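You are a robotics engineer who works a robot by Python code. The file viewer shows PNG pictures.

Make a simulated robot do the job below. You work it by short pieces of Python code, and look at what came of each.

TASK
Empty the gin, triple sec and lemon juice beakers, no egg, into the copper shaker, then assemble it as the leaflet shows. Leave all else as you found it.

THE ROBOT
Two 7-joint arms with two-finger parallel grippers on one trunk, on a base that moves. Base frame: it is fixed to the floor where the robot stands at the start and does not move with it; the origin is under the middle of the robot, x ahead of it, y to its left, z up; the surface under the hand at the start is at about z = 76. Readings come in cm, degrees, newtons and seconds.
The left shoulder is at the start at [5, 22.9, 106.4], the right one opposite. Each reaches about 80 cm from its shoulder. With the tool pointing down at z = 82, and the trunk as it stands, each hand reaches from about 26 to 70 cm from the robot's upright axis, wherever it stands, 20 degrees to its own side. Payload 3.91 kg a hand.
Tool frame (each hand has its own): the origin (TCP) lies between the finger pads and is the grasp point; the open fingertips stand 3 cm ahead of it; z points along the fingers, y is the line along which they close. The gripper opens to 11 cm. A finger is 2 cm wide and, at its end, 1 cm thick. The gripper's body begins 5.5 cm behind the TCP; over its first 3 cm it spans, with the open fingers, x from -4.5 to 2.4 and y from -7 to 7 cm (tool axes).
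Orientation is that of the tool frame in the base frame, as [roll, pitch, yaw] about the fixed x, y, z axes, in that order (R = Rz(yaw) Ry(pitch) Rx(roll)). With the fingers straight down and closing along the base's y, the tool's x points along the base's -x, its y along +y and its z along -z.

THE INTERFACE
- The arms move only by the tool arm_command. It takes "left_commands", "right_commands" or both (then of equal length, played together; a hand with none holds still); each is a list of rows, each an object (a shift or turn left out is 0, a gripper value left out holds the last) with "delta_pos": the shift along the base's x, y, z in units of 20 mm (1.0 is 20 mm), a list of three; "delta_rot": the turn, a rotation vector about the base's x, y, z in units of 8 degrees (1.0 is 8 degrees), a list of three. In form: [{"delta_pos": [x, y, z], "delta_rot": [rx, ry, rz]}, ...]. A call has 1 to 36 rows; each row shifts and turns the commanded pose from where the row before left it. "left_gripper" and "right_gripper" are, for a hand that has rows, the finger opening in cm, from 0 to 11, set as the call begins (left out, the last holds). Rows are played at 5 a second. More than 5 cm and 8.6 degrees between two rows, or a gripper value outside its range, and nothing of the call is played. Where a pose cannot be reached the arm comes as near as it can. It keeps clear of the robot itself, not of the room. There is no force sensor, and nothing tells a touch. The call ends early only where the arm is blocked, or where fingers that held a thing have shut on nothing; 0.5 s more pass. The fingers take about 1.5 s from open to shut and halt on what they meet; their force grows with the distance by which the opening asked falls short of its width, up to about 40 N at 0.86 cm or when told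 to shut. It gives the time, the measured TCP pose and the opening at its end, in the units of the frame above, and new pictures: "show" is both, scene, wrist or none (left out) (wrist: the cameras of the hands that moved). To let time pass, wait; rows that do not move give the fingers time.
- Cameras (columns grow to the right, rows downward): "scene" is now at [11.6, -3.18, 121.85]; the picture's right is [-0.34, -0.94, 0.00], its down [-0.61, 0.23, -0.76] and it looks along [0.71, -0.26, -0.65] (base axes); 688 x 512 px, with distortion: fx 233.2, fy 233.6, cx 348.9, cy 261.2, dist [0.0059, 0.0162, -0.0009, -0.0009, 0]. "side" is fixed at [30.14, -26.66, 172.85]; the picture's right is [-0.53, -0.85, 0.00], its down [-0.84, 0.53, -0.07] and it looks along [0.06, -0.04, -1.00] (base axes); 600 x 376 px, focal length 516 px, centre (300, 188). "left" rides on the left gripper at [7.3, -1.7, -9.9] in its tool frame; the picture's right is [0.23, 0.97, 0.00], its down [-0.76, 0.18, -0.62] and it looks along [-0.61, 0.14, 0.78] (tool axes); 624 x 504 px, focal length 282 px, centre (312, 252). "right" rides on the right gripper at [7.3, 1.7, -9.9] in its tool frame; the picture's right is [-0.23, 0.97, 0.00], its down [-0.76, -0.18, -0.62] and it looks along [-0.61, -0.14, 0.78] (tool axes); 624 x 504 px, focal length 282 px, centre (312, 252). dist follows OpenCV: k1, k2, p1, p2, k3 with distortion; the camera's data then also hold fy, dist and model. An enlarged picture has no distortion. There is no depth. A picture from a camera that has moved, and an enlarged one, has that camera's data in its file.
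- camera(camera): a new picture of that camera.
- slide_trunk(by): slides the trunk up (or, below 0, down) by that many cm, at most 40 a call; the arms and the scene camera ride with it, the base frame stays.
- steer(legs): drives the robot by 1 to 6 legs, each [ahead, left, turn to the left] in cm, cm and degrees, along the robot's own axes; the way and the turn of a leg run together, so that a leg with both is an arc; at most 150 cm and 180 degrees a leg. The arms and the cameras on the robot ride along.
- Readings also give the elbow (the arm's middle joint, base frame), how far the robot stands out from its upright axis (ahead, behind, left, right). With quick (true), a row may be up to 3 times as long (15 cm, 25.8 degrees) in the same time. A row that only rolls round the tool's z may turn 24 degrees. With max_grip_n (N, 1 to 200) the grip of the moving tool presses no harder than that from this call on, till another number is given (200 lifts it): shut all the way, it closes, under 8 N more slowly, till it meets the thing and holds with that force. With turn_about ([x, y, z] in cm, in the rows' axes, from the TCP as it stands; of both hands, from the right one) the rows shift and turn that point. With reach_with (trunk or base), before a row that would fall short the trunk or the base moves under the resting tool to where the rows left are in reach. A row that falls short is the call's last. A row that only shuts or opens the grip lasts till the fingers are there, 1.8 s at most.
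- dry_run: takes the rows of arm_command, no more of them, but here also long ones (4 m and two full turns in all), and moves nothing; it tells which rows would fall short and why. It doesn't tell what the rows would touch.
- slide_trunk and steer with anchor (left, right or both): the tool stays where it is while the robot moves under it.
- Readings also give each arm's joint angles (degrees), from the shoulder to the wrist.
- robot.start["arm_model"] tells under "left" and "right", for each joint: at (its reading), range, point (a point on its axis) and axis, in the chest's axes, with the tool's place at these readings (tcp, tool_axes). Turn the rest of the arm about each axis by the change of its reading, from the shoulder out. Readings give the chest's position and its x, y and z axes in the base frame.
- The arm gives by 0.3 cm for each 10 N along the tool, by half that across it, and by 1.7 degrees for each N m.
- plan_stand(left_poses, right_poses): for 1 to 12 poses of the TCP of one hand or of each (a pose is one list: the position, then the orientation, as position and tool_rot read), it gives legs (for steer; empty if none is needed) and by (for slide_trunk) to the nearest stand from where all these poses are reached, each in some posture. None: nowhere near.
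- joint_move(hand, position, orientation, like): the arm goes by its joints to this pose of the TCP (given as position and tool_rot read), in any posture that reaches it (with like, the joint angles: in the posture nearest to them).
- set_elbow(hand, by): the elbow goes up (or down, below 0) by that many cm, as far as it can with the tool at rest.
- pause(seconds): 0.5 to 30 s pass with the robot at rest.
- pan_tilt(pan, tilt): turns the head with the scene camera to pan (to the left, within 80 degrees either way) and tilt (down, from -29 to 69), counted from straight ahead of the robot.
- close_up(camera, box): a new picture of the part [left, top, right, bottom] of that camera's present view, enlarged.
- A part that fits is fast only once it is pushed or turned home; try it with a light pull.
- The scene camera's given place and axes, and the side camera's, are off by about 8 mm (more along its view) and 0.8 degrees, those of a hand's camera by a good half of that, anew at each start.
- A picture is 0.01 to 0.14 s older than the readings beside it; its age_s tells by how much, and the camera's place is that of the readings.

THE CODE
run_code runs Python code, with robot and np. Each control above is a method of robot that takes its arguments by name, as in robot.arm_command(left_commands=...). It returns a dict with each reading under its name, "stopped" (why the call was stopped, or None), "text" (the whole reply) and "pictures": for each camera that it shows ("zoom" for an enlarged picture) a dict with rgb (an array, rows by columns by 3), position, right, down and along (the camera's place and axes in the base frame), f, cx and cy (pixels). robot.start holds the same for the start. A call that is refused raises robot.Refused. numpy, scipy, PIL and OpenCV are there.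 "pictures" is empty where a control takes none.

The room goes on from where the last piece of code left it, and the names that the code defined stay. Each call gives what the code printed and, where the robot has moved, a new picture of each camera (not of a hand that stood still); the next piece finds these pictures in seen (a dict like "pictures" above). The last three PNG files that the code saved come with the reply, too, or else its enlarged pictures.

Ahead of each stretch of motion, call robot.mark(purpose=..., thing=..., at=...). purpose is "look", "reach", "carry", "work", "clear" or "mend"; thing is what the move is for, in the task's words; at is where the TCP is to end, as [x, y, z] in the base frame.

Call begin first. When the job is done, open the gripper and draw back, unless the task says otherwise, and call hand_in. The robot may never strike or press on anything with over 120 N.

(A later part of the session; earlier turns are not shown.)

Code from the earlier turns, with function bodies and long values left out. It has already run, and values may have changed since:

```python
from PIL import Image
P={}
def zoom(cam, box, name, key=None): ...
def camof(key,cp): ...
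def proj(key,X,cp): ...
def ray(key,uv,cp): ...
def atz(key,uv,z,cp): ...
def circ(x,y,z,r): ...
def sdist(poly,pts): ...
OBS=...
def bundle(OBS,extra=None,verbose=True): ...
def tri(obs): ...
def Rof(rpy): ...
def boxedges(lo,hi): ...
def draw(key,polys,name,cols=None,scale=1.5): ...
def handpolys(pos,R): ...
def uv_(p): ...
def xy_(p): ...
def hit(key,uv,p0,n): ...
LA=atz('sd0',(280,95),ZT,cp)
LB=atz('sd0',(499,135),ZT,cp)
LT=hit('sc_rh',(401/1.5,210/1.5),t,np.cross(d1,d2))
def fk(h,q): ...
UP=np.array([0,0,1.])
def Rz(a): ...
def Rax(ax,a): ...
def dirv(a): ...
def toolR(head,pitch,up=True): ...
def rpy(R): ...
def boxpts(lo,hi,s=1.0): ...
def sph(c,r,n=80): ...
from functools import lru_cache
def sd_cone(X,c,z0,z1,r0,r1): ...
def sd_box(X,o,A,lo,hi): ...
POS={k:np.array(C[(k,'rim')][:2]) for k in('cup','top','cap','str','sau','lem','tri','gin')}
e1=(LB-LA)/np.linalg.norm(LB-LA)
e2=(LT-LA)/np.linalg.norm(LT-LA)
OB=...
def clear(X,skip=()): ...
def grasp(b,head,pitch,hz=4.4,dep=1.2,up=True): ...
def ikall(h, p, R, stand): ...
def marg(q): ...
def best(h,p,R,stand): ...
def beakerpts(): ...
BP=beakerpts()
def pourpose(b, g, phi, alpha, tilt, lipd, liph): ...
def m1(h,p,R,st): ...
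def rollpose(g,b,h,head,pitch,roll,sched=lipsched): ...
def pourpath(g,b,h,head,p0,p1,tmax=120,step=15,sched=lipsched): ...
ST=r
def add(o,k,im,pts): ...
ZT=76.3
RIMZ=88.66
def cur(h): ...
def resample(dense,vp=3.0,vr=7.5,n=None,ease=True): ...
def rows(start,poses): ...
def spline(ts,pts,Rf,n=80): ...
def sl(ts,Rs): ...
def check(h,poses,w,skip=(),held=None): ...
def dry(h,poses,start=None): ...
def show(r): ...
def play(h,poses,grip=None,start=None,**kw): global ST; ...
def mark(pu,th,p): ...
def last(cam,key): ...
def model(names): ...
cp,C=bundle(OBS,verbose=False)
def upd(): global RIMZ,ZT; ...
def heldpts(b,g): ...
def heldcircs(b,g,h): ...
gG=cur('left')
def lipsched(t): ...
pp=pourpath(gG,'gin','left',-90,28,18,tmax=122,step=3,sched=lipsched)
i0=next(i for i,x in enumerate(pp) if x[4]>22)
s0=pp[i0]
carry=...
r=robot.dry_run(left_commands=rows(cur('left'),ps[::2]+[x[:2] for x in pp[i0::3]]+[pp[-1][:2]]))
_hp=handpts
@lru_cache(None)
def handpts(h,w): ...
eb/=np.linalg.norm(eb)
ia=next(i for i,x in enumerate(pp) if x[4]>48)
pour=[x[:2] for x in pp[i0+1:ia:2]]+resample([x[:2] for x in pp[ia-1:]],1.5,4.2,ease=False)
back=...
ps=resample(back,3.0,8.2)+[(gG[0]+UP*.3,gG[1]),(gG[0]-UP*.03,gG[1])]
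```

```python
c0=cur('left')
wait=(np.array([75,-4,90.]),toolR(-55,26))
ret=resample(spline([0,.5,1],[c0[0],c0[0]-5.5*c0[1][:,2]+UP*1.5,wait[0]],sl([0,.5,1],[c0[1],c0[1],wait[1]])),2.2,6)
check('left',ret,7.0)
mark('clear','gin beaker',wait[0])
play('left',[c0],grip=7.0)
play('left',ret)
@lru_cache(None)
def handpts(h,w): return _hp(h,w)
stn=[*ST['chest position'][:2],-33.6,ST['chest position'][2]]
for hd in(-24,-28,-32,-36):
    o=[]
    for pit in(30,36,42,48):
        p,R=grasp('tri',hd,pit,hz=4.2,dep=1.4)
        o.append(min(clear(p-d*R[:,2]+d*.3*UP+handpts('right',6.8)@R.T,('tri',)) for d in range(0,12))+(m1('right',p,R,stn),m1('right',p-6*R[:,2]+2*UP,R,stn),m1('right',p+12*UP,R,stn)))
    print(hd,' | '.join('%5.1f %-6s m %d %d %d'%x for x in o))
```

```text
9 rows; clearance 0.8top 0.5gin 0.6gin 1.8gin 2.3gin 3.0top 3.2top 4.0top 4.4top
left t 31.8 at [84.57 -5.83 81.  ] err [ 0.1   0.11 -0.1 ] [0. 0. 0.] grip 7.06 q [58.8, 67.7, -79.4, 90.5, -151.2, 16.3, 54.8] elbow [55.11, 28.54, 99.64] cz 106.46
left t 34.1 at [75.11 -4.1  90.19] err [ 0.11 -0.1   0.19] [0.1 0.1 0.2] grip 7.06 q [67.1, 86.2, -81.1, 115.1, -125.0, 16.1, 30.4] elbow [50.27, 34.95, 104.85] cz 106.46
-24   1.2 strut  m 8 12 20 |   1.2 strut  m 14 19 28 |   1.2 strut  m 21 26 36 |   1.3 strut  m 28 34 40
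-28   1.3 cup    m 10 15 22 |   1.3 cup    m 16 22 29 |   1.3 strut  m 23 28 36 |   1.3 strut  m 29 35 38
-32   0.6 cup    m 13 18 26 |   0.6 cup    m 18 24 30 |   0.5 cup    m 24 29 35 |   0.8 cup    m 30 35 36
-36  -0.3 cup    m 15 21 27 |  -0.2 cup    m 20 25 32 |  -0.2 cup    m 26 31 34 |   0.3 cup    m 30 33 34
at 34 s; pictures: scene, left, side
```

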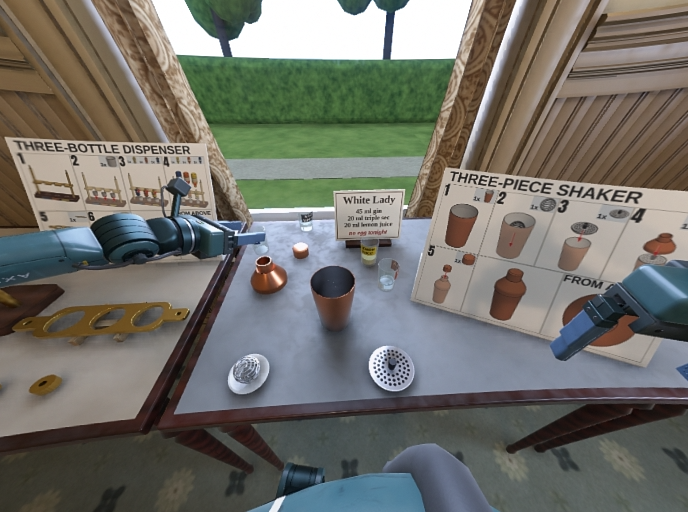

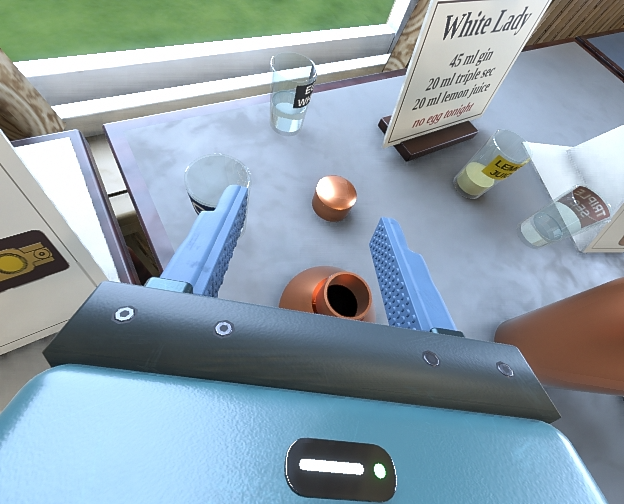

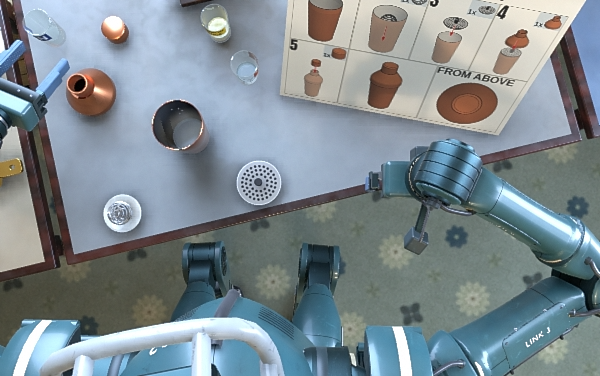

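```python
gt=grasp('tri',-26,38,hz=4.2,dep=1.4)
def sched2(t): return np.interp(t,[0,25,55,90,120],[5,3.2,1.7,1.4,0.8]),np.interp(t,[0,25,50,70,90,120],[9,7.6,5.2,3.8,3.0,2.6])
for hd in(25,35,45,55):
    for p1 in(10,20):
        q=pourpath(gt,'tri','right',hd,38,p1,tmax=118,step=10,sched=sched2)
        print(hd,p1,len(q),round(q[-1][4]),[m1('right',x[0],x[1],stn) for x in q[::2]],min(clear(np.vstack([x[0]+handpts('right',4.6)@x[1].T,x[2]+BP@x[3].T]),('tri',)) for x in q))
p0,R0=cur('right');pre=gt[0]-6.5*gt[1][:,2]+UP*1.8
dense=spline([0,.5,.85,1],[p0,[38,-33,96.5],pre-4*gt[1][:,2]+UP*1.8,pre],lambda t:toolR(-26,np.interp(t,[0,.95],[90,38]))@Rz(np.interp(t,[0,.88],[-172.4,0])))
app=resample(dense,3.0,8)
check('right',app,6.8)
q=pourpath(gt,'tri','right',42,38,15,tmax=118,step=15,sched=sched2)
r=robot.dry_run(right_commands=rows(cur('right'),app[1::2]+[gt,(gt[0]+UP*10,gt[1])]+[x[:2] for x in q]));print(r['text'])
```

```text
25 10 15 119 [35, 36, 36, 32, 24, 19, 11, 9] (np.float64(1.6), 'cup')
25 20 17 119 [35, 36, 37, 35, 30, 25, 20, 17, 15] (np.float64(1.5), 'cup')
35 10 15 119 [42, 43, 42, 40, 38, 36, 33, 29] (np.float64(1.6), 'cup')
35 20 17 119 [42, 43, 43, 41, 39, 37, 35, 32, 30] (np.float64(1.5), 'cup')
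45 10 15 119 [46, 45, 44, 45, 45, 42, 39, 36] (np.float64(1.6), 'cup')
45 20 17 119 [46, 45, 44, 44, 45, 44, 40, 37, 35] (np.float64(1.5), 'cup')
55 10 15 119 [42, 41, 41, 42, 43, 38, 38, 43] (np.float64(1.6), 'cup')
55 20 17 119 [42, 41, 40, 41, 42, 42, 27, 35, 39] (np.float64(1.5), 'cup')
26 rows; clearance 16.0tab 16.1tab 16.3tab 16.3tab 16.3tab 16.2tab 16.1tab 15.9tab 15.8tab 15.3str 14.6str 14.1str 13.7str 13.4str 13.0str 12.5str 10.5cup 8.6cup 6.8cup 5.3cup 4.4cup 3.8cup 3.0cup 2.4cup 2.0cup 1.9cup
every row is in reach
at 34 s; pictures: scene, side
```

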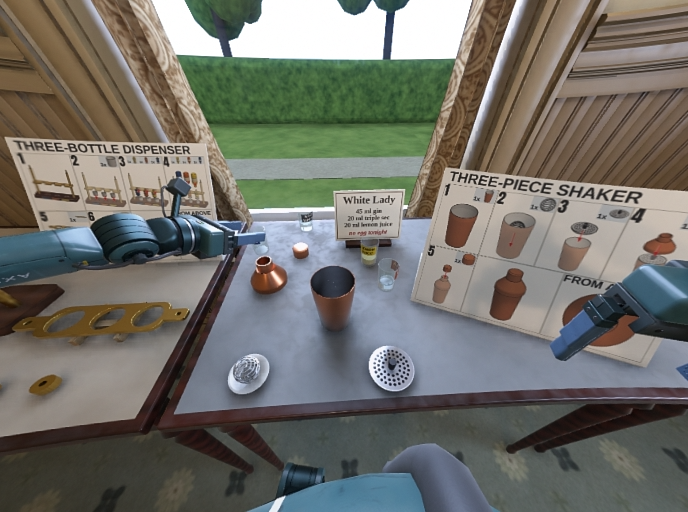

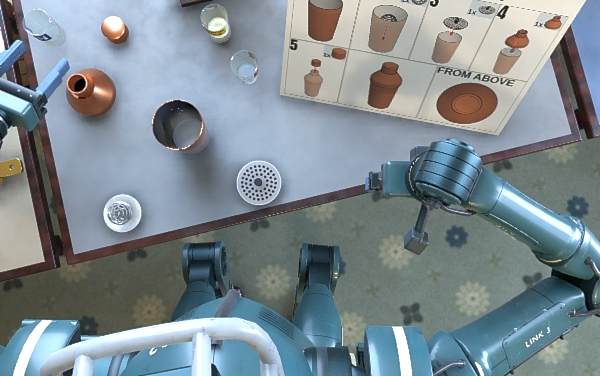

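```python
mark('reach','triple sec beaker',gt[0])
play('right',app,grip=6.8)
last('right','rtn');draw('rtn',model(['tri','lem','cup','cap'])+[np.array([LB,LA,LT])],'a.png')
uvc=proj('rtn',[*POS['tri'],81],cp)[0]
zoom('right',[int(uvc[0]-105),int(uvc[1]-105),int(uvc[0]+105),int(uvc[1]+65)],'b.png','rt2_tri')
```

```text
right t 39.7 at [ 53.41 -30.91  87.3 ] err [-0.02  0.14  0.03] [-0.2  0.1  0.1] grip 6.83 q [74.4, 20.0, -89.2, 115.1, -157.1, 89.2, 86.4] elbow [23.64, -49.59, 98.57] cz 106.5
at 40 s; pictures: scene, right, side, a.png, b.png
```

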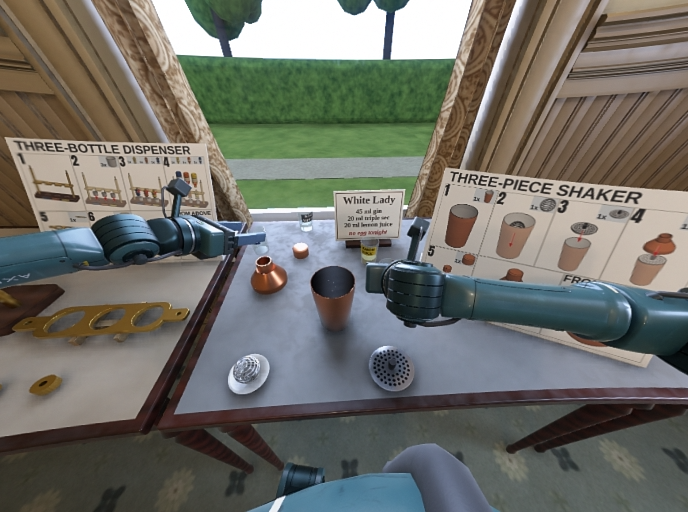

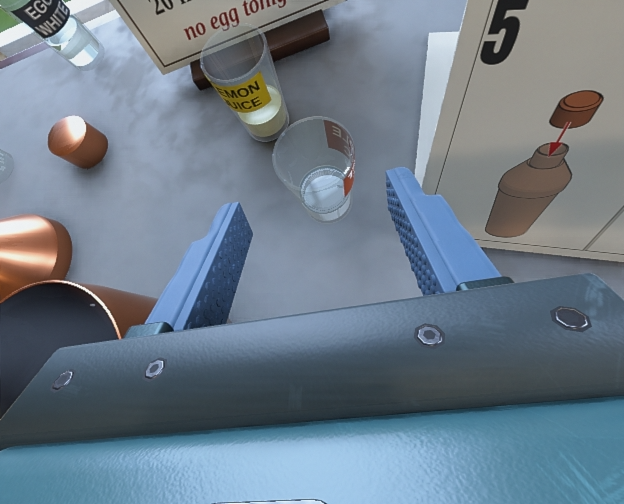

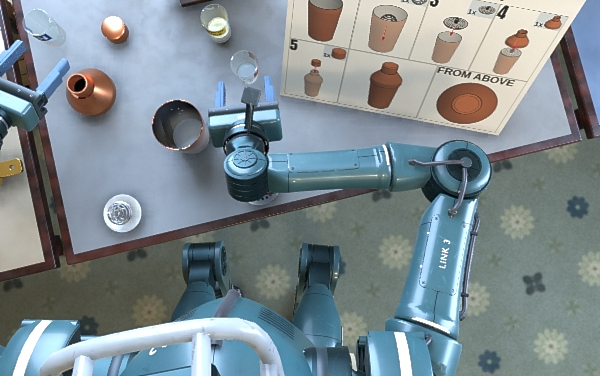

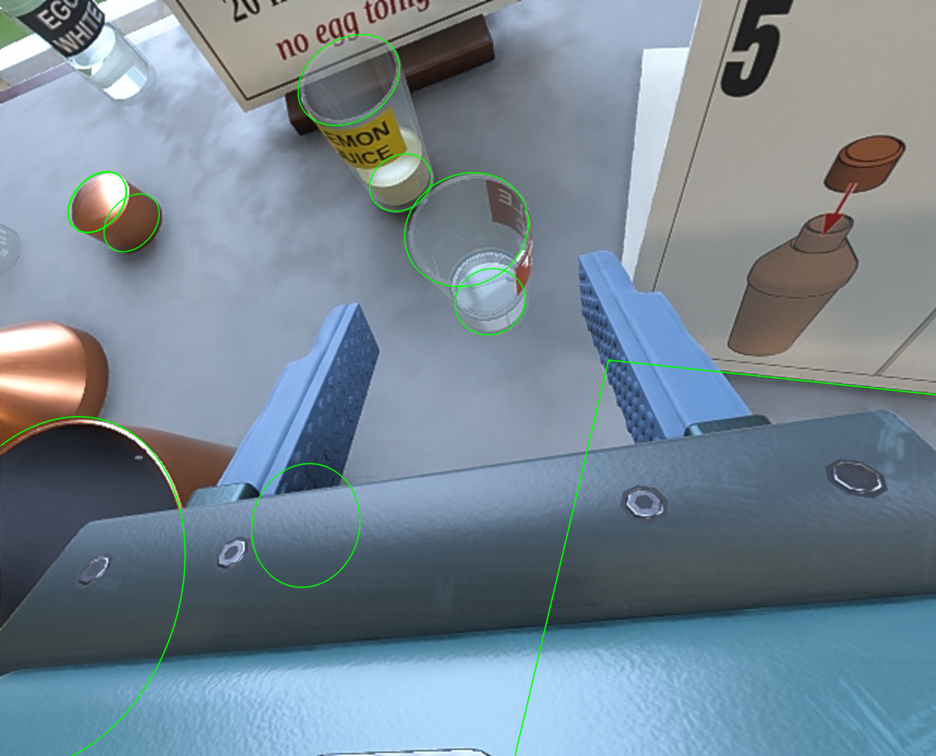

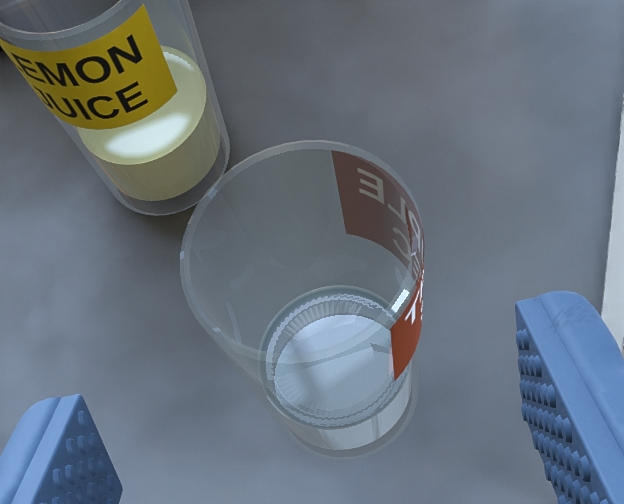

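```python
import io,contextlib
def refit():
    global cp,C
    with contextlib.redirect_stdout(io.StringIO()): cp,C=bundle(OBS,verbose=False)
    upd();print('ZT',round(ZT,2),'RIMZ',round(RIMZ,2),{k:v.round(2).tolist() for k,v in POS.items()});print(cp.reshape(4,6).round(2))
add('tri','rim','rt2_tri',[(180,262),(315,140),(424,250),(285,363)])
add('tri','base','rt2_tri',[(345,458),(418,395)])
add('lem','base','rt2_tri',[(155,215),(230,152)])
refit()
gt=grasp('tri',-26,38,hz=4.2,dep=1.4)
ps=resample([cur('right'),gt],1.6)
check('right',ps,6.8);check('right',ps,6.8,('tri',))
play('right',ps)
play('right',[gt],grip=0,start=gt,max_grip_n=20)
last('right','rtn');draw('rtn',model(['tri','lem']),'a.png')
```

```text
ZT 76.15 RIMZ 88.55 {'cup': [54.7, -18.69], 'top': [72.1, -7.0], 'cap': [79.76, -17.09], 'str': [40.48, -24.71], 'sau': [49.25, -0.3], 'lem': [69.15, -33.91], 'tri': [59.1, -33.91], 'gin': [85.3, -6.62], 'egg': [91.3, -21.7]}
[[-0.34 -0.12  1.85  0.19  0.58  0.34]
 [ 0.27  0.01 -0.54  0.05  0.14  0.18]
 [ 0.06 -0.11 -0.73  0.46 -0.35 -0.34]
 [-0.03  0.2   0.84 -0.16 -0.54 -0.28]]
7 rows; clearance 1.7cup 1.6cup 1.1tri 0.9tri 0.9tri 1.0tri 1.0tri
7 rows; clearance 1.7cup 1.6cup 1.7cup 1.7str 1.4str 1.3str 1.2str
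right t 41.4 at [ 58.03 -33.45  81.09] err [-0.08 -0.03 -0.12] [0.3 0.1 0.1] grip 6.83 q [69.6, 18.2, -91.9, 100.5, -162.4, 76.0, 84.8] elbow [23.98, -48.62, 95.9] cz 106.5
right t 43.0 at [ 58.05 -33.41  81.1 ] err [-0.06  0.01 -0.11] [ 0.2  0.  -0.1] grip 4.57 q [69.6, 18.1, -91.9, 100.4, -162.4, 75.9, 84.8] elbow [23.98, -48.62, 95.9] cz 106.5
at 43 s; pictures: scene, right, side, a.png
```

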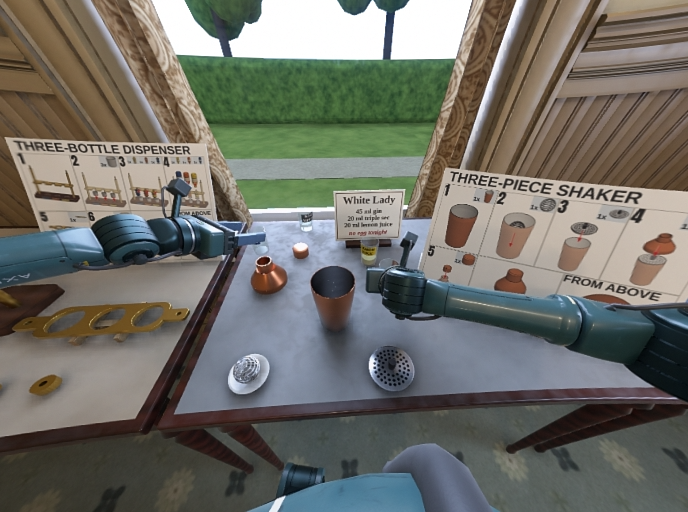

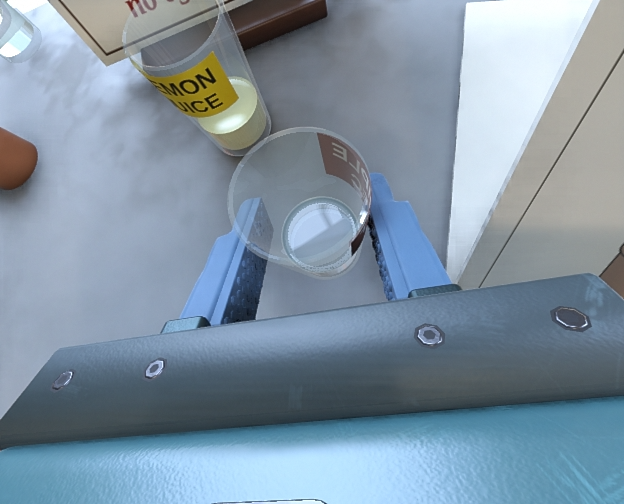

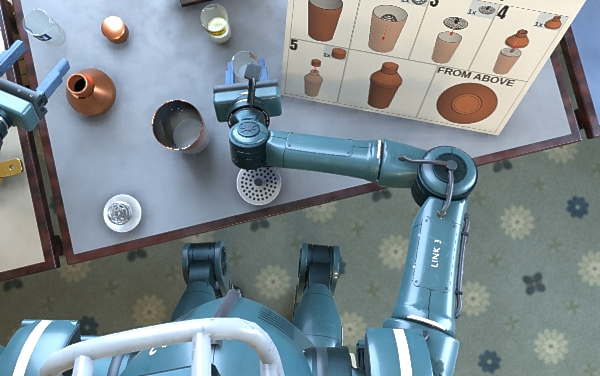

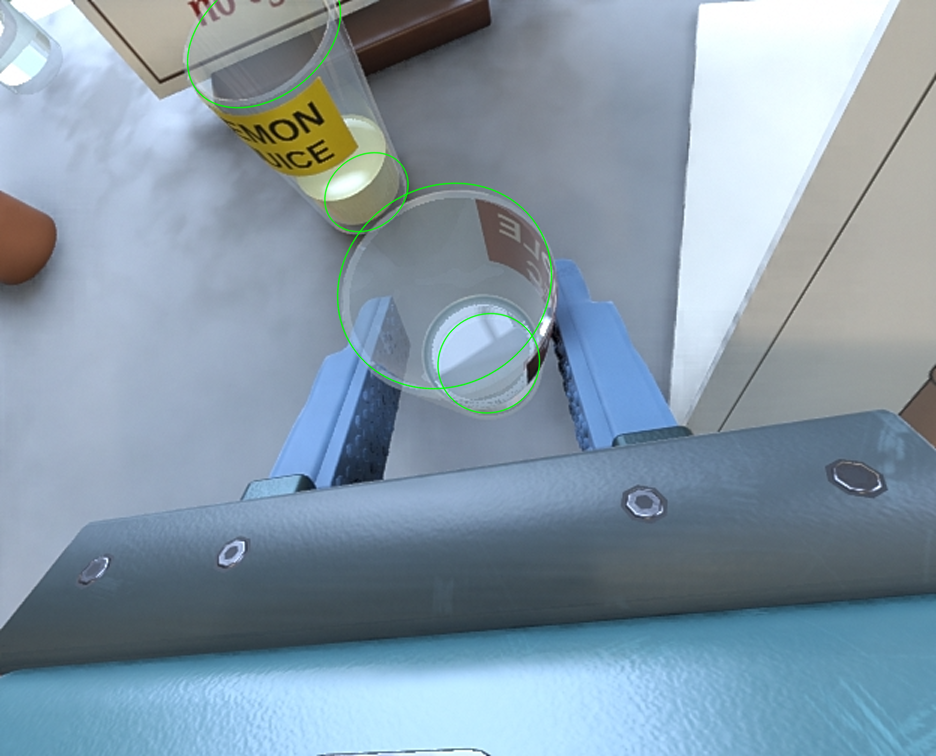

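```python
ZT=76.28;RIMZ=88.66
def armcheck(h,poses):
    stn=[*ST['chest position'][:2],ST['robot x, y, heading'][2],ST['chest position'][2]];E=np.array(ST[h+'_elbow']);o=[]
    for p,R in poses:
        r=ikall(h,p,R,stn)
        if r is None:o.append((-9,'far'));continue
        q,Es,W=r;E=Es[np.linalg.norm(Es-E,axis=1).argmin()]
        d,k=clear(np.linspace(E,W,12));o.append((d-5,k))
    print('forearm',min(o));return min(o)[0]
def minclear(h,ps,w,skip=(),held=None):
    X=handpts(h,w) if held is None else np.vstack([handpts(h,w),held])
    return min(clear(p+X@R.T,skip)[0] for p,R in ps)
gT=cur('right')
pt=pourpath(gT,'tri','right',38,38,12,tmax=120,step=3,sched=sched2)
i0=next(i for i,x in enumerate(pt) if x[4]>25);t0=pt[i0]
tw=[gT[0],gT[0]+[-.2,0.1,8],[58.3,-29,94.5],t0[0]];tr=[gT[1],gT[1],toolR(5,38),t0[1]]
carryT=spline([0,.3,.62,1],tw,sl([0,.25,.66,1],tr))
ps=resample(carryT,2.4,6.5)
hp=heldpts('tri',gT)
check('right',ps,4.6,('tri',),hp)
ia=next(i for i,x in enumerate(pt) if x[4]>55)
pour=[x[:2] for x in pt[i0+1:ia:2]]+resample([x[:2] for x in pt[ia-1:]],1.5,5,ease=False)
check('right',pour,4.6,('tri',),hp)
a=armcheck('right',ps+pour)
pl,Rl=cur('left');from scipy.spatial import cKDTree
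T=cKDTree(pl+handpts('left',7.0)@Rl.T);print('to left hand',min(T.query(p+np.vstack([handpts('right',4.6),hp])@R.T)[0].min() for p,R in ps+pour))
r=robot.dry_run(right_commands=rows(cur('right'),(ps+pour)[::2]+[pour[-1]]));print(r['text'])
if 'every row is in reach' in r['text'] and a>1.5 and minclear('right',ps[1:],4.6,('tri',),hp)>1.2:
    mark('carry','triple sec beaker',t0[0])
    play('right',ps)
    last('right','rtn');draw('rtn',model(['cup'])+heldcircs('tri',gT,'right'),'a.png')
```

```text
19 rows; clearance 0.8tab 1.8cup 2.0cup 2.9cup 3.5str 4.5str 5.9cup 5.4cup 4.5cup 4.3cup 4.0cup 3.8cup 3.5cup 3.3cup 3.0cup 2.8cup 2.7cup 2.5cup 2.5cup
23 rows; clearance 2.3cup 2.1cup 1.9cup 1.7cup 1.6cup 1.6cup 1.6cup 1.6cup 1.5cup 1.5cup 1.6cup 1.6cup 1.7cup 1.8cup 1.9cup 2.1cup 2.3cup 2.5cup 2.7cup 2.7cup 2.7cup 2.6cup 2.6cup
forearm (np.float64(5.0), 'cup')
to left hand 13.69531820479037
every row is in reach
right t 47.1 at [ 58.99 -23.93  95.24] err [-0.08 -0.1   0.13] [0.3 0.  0.1] grip 4.57 q [91.0, 23.5, -90.5, 98.4, -93.0, 36.9, -27.8] elbow [22.9, -51.32, 106.43] cz 106.21
at 47 s; pictures: scene, right, side, a.png
```

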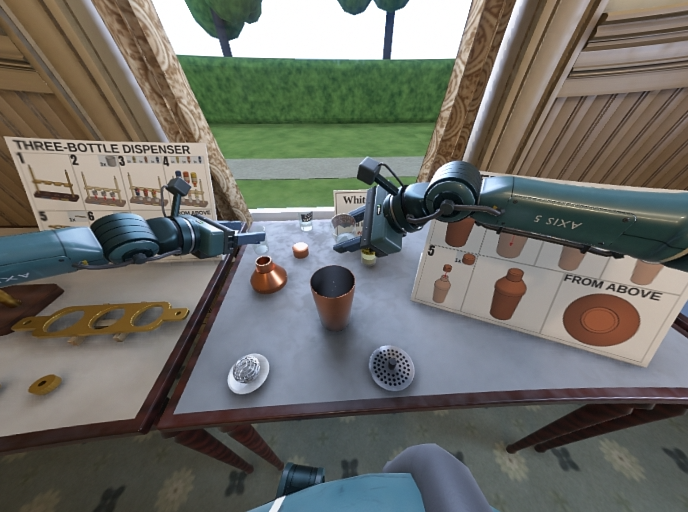

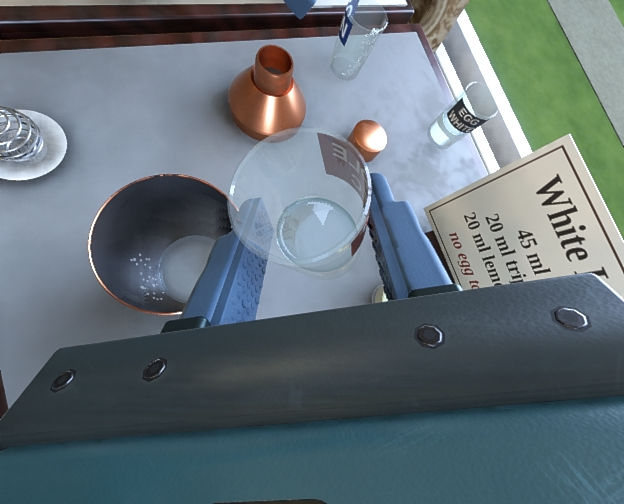

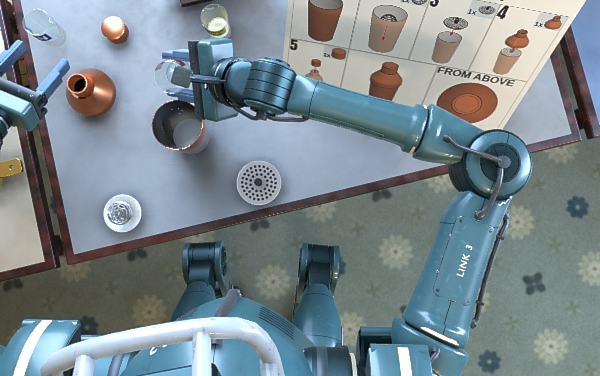

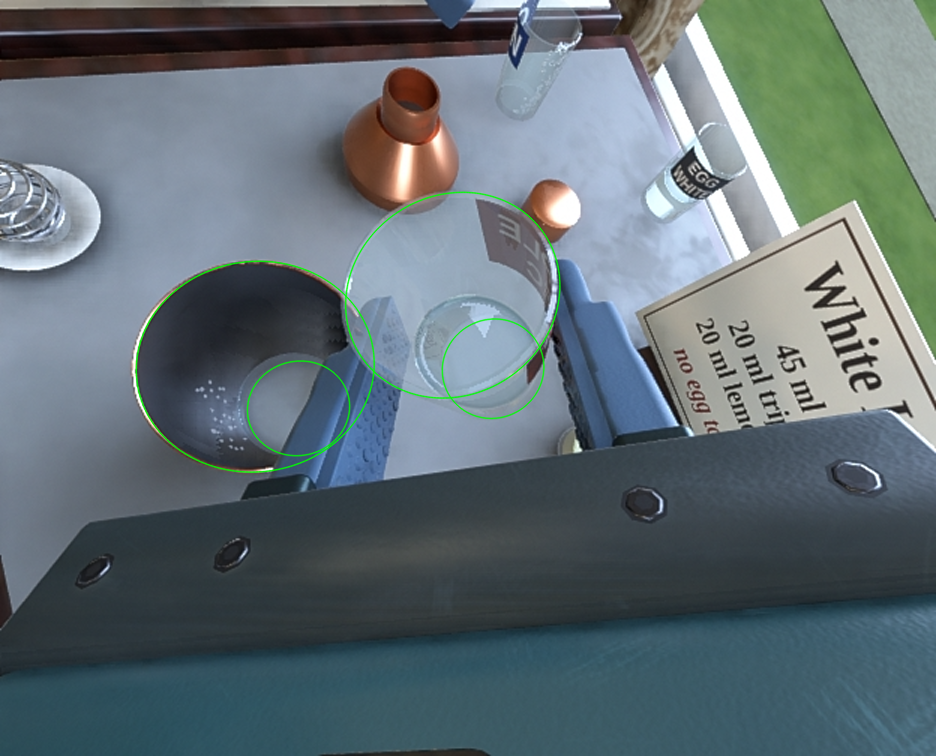

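```python
zoom('right',[70,165,270,327],None,'rt3_cup');zoom('right',[215,30,395,175],None,'rt3_top')
mark('work','triple sec beaker',pour[-1][0])
play('right',pour+[pour[-1]]*6,start=t0[:2])
zoom('scene',[260,180,420,340],'a.png','scn')
zoom('right',[150,80,430,310],'b.png','rtn')
zoom('side',[110,70,250,170],'c.png','sdn')
```

```text
right t 53.0 at [ 55.88 -19.3   95.49] err [-0.05 -0.07  0.02] [-0.2  0.4 -0.3] grip 4.56 q [76.2, 27.9, -87.6, 112.2, -146.1, 18.2, -102.3] elbow [20.53, -52.21, 99.52] cz 106.25
at 53 s; pictures: scene, right, side, a.png, b.png, c.png
```

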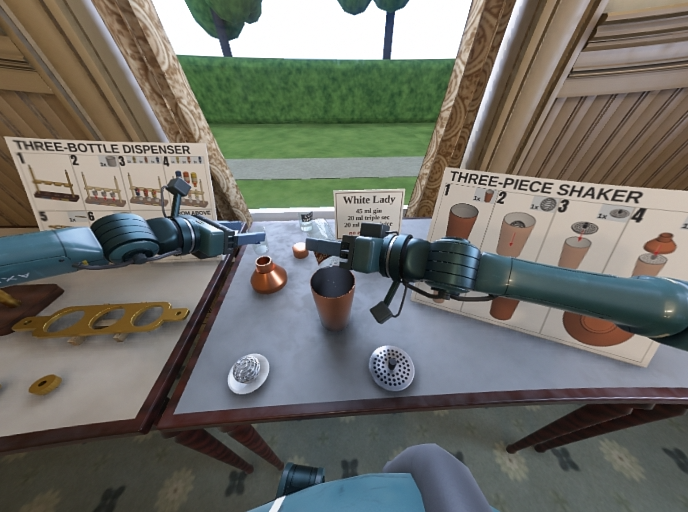

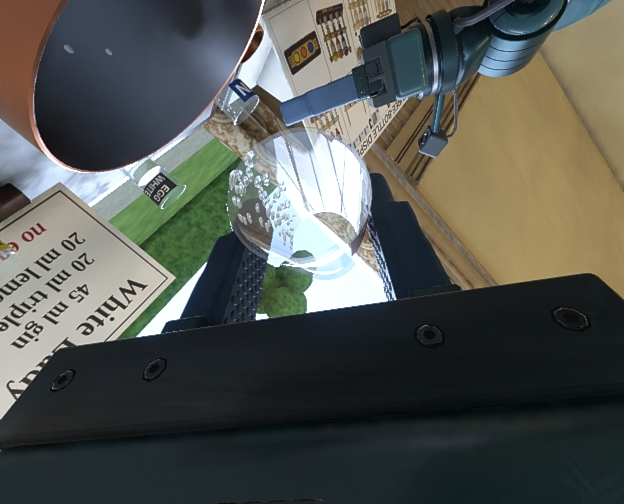

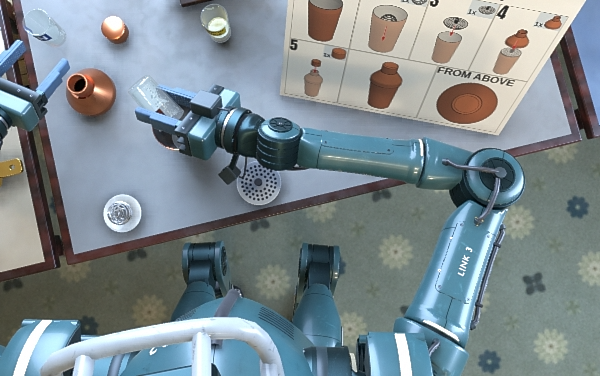

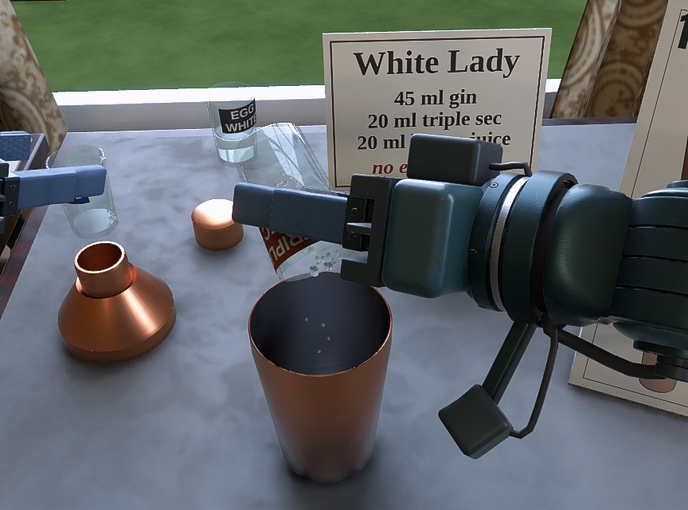

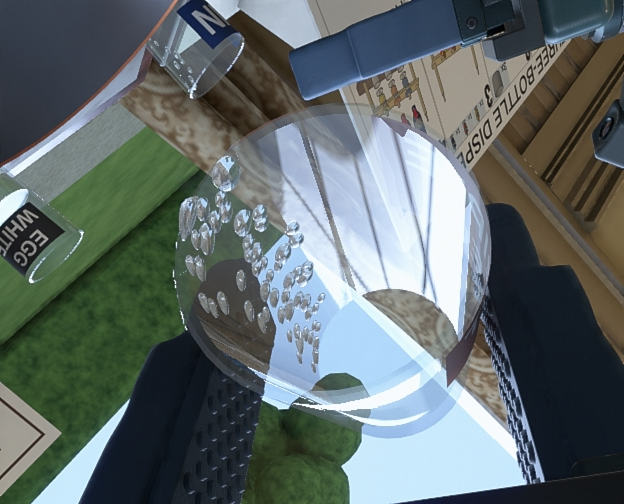

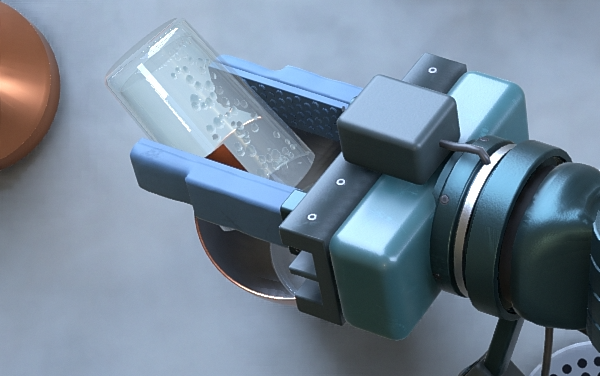

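```python
back=[x[:2] for x in pt[:i0:-1]]+spline([0,.38,.7,1],tw[:0:-1]+[gT[0]+UP*.8],sl([0,.34,.75,1],tr[::-1]))
ps=resample(back,2.6,8.2)+[(gT[0]+UP*.3,gT[1]),(gT[0]-UP*.03,gT[1])]
check('right',ps,4.6,('tri',),hp)
r=robot.dry_run(right_commands=rows(cur('right'),ps[:36]));print(r['text'])
if 'every row is in reach' in r['text']:
    mark('carry','triple sec beaker',gT[0])
    play('right',ps)
    last('right','rtn');draw('rtn',model(['tri','lem']),'a.png')
    Image.fromarray(P['rt3_cup']['rgb']).save('b.png');Image.fromarray(P['rt3_top']['rgb']).save('c.png')
```

```text
32 rows; clearance 2.6cup 2.7cup 2.7cup 2.5cup 2.2cup 1.9cup 1.7cup 1.6cup 1.5cup 1.6cup 1.6cup 1.6cup 1.7cup 2.0cup 2.3cup 2.6cup 2.8cup 3.1cup 3.4cup 3.7cup 4.0cup 4.3cup 4.9cup 5.8cup 4.5str 3.4str 2.4cup 1.8cup 1.7tab 0.8tab 0.3tab -0.0tab
every row is in reach
right t 59.9 at [ 57.97 -33.1   81.29] err [-0.08  0.31  0.22] [-0.2  0.3 -0.2] grip 4.56 q [68.7, 17.3, -90.6, 100.1, -162.8, 77.5, 83.8] elbow [24.09, -48.41, 95.3] cz 106.44
at 60 s; pictures: scene, right, side, a.png, b.png, c.png
```

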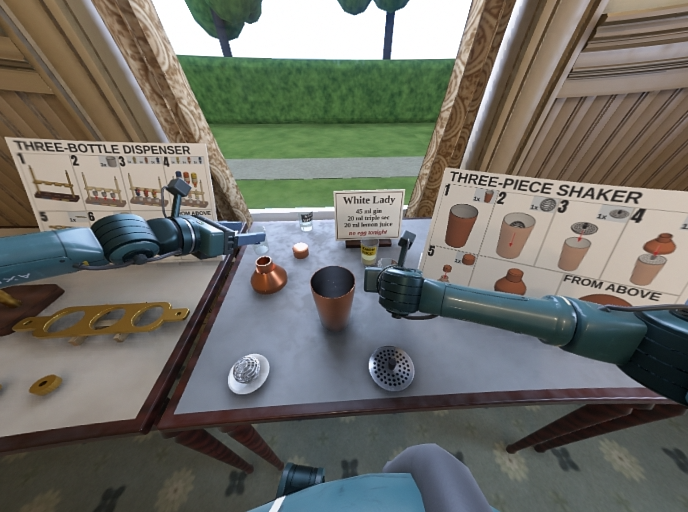

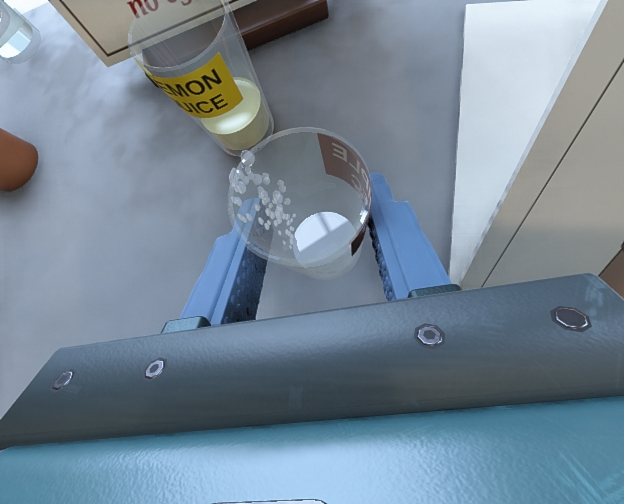

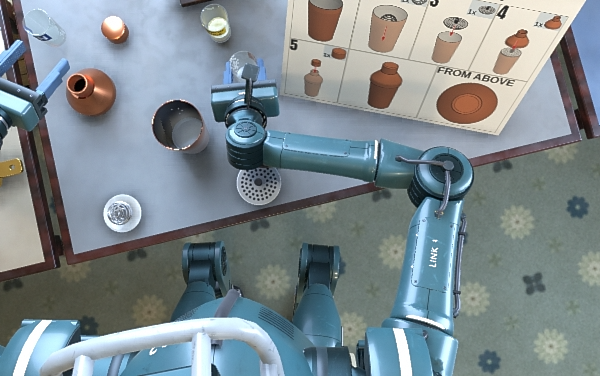

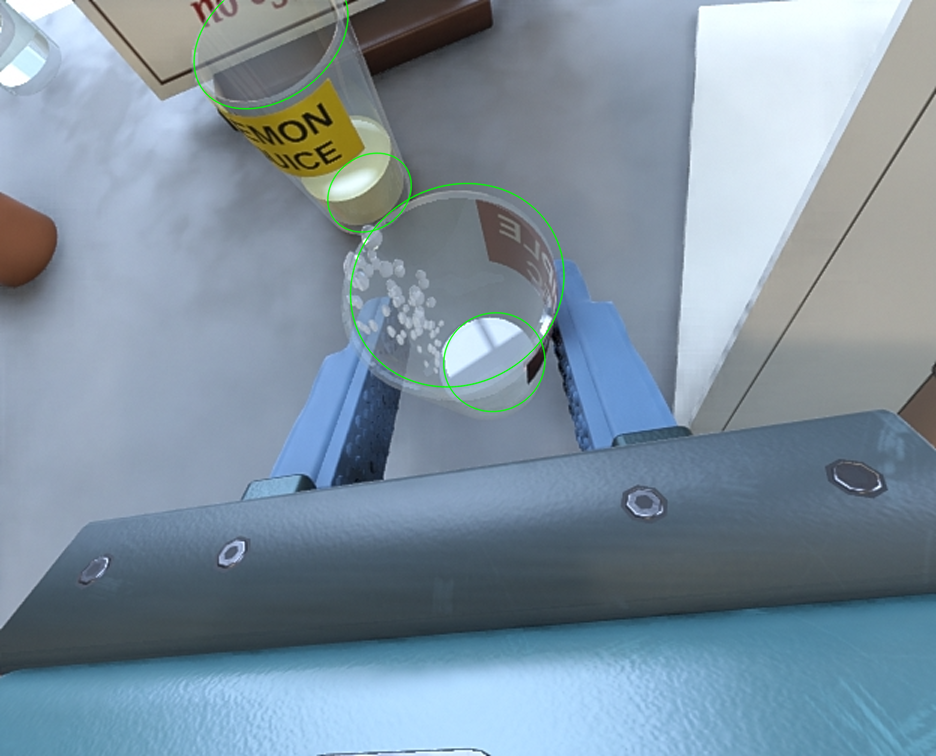

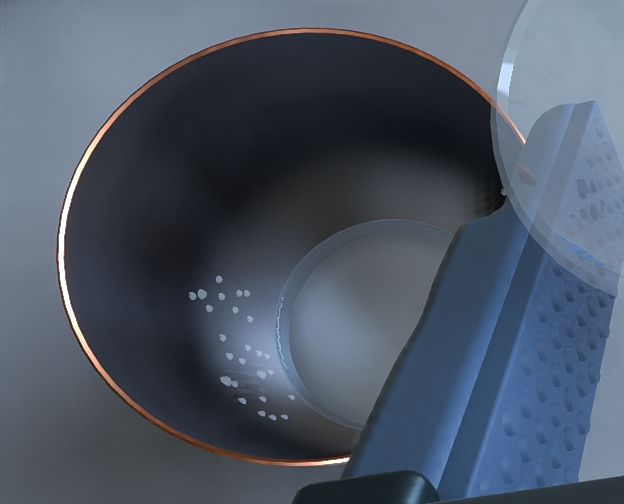

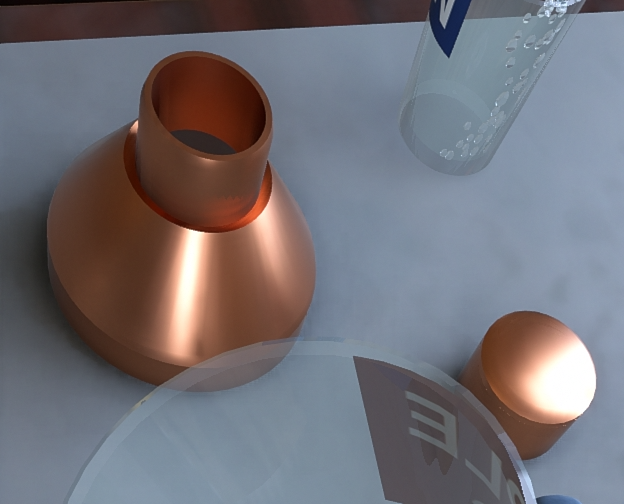

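```python
c0=cur('right');c1=(c0[0]+[0,-.1,-.17],c0[1])
waitR=(np.array([39,-30.5,88.5]),toolR(-26,90))
b1=c1[0]-6.5*c1[1][:,2]+UP*1.8;b2=c1[0]-10*c1[1][:,2]+UP*2.4
ret=resample(spline([0,.17,.34,.52,1],[c1[0],(c1[0]+b1)/2,b1,b2,waitR[0]],sl([0,.3,1],[c1[1],c1[1],waitR[1]])),2.2,7)
check('right',ret,6.8)
r=robot.dry_run(right_commands=rows(cur('right'),ret));print(r['text'])
if 'every row is in reach' in r['text'] and minclear('right',ret,6.8,('tri',))>1.0:
    play('right',[c1])
    mark('clear','triple sec beaker',waitR[0])
    play('right',[c1],grip=6.8,start=c1)
    play('right',ret,start=c1)
add('cup','rim','rt3_cup',[(56,255),(310,27),(300,467),(135,94),(130,405),(470,78)])
add('top','rim','rt3_top',[(141,92),(192,51),(273,120),(222,160)])
add('top','base','rt3_top',[(47,250),(207,392)])
add('cap','lid','rt3_top',[(481,352),(526,311),(596,380),(552,423)])
refit()
gl=grasp('lem',-83,24,hz=4.2,dep=1.3)
p0,R0=cur('left');pre=gl[0]-6.5*gl[1][:,2]+UP*.8
app=resample(spline([0,.6,1],[p0,pre-7*gl[1][:,2]+UP*1.5,pre],sl([0,.75,1],[R0,gl[1],gl[1]])),3,6)
check('left',app,7.0);check('left',resample([app[-1],gl],1.6),7.0,('lem',));armcheck('left',app+[gl])
print(robot.dry_run(left_commands=rows(cur('left'),app+[gl]))['text'])
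```

```text
14 rows; clearance 0.9tri 0.9tri 1.0tri 1.6cup 1.9cup 2.3cup 2.5cup 3.3cup 4.3cup 5.4cup 6.9cup 6.9str 6.6str 6.5str
every row is in reach
right t 60.5 at [ 58.2  -33.47  81.07] err [ 0.23 -0.27 -0.05] [0. 0. 0.] grip 4.56 q [68.5, 17.4, -90.7, 99.8, -162.9, 77.1, 83.8] elbow [23.84, -48.02, 95.3] cz 106.44
right t 61.3 at [ 58.09 -33.32  80.96] err [ 0.12 -0.12 -0.16] [0. 0. 0.] grip 6.76 q [68.5, 17.4, -90.7, 99.7, -163.1, 77.0, 83.8] elbow [23.84, -48.02, 95.3] cz 106.44
right t 64.7 at [ 39.23 -30.55  88.47] err [ 0.23 -0.05 -0.03] [0.  0.1 0.1] grip 6.76 q [80.3, 29.6, -77.8, 118.1, -94.0, 100.4, 79.5] elbow [19.99, -53.04, 102.07] cz 106.39
ZT 76.15 RIMZ 88.56 {'cup': [54.67, -18.69], 'top': [72.08, -7.0], 'cap': [79.76, -17.09], 'str': [40.42, -24.66], 'sau': [49.22, -0.3], 'lem': [69.15, -33.93], 'tri': [59.08, -33.92], 'gin': [85.32, -6.62], 'egg': [91.3, -21.7]}
[[-0.32 -0.1   1.84  0.2   0.57  0.37]
 [ 0.27  0.1  -0.6   0.08  0.15  0.21]
 [ 0.05 -0.12 -0.75  0.46 -0.35 -0.33]
 [-0.03  0.27  0.92  0.06 -0.46 -0.19]]
11 rows; clearance 4.8top 5.1top 5.5top 5.3top 4.9top 4.1cup 2.6cup 2.2cup 2.2cup 2.4cup 2.5cup
7 rows; clearance 2.6cup 2.8cup 3.0tri 2.8tri 2.5sig 2.1sig 1.8sig
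forearm (np.float64(3.3000000000000007), 'cup')
every row is in reach
at 65 s; pictures: scene, right, side
```

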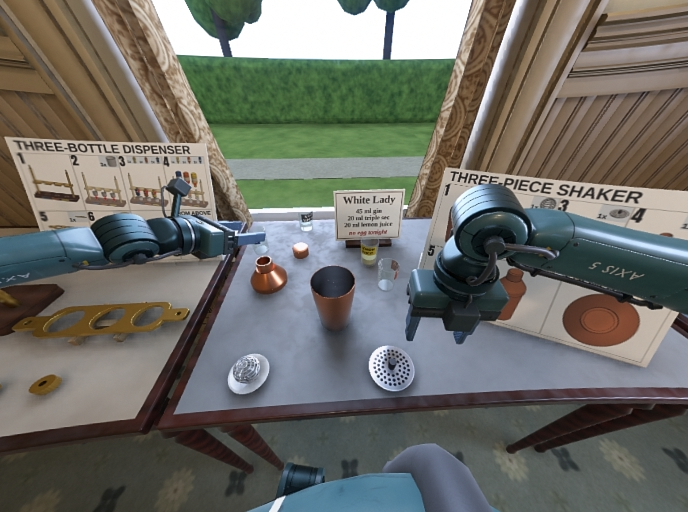

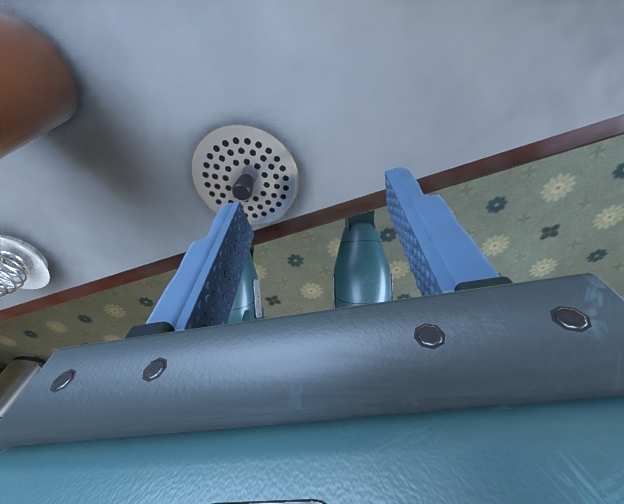

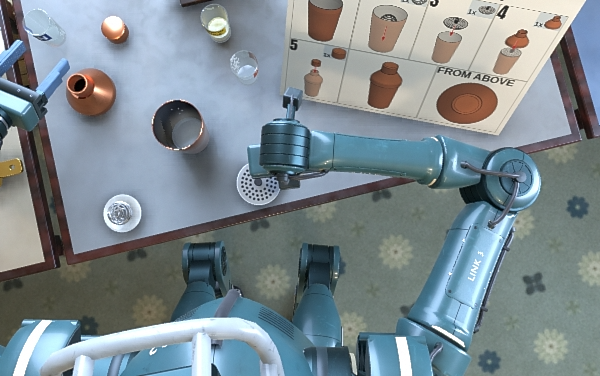

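```python
ZT=76.25;RIMZ=88.63
mark('reach','lemon juice beaker',gl[0])
play('left',app)
last('left','lfn');draw('lfn',model(['tri','lem','cup'])+[xy_(p)[None]*np.ones((1,1)) for p in []]+[np.array([xy_(a),xy_(b)]) for a,b in boxedges([83.3,-21,76.2],[86,0,94])],'a.png')
```

```text
left t 67.4 at [ 68.14 -26.93  84.21] err [-0.14 -0.07 -0.12] [-0.4 -0.1 -0. ] grip 7.06 q [77.5, 48.8, -99.2, 94.6, -90.0, 6.1, -10.7] elbow [59.84, 18.38, 101.46] cz 106.41
at 67 s; pictures: scene, left, side, a.png
```

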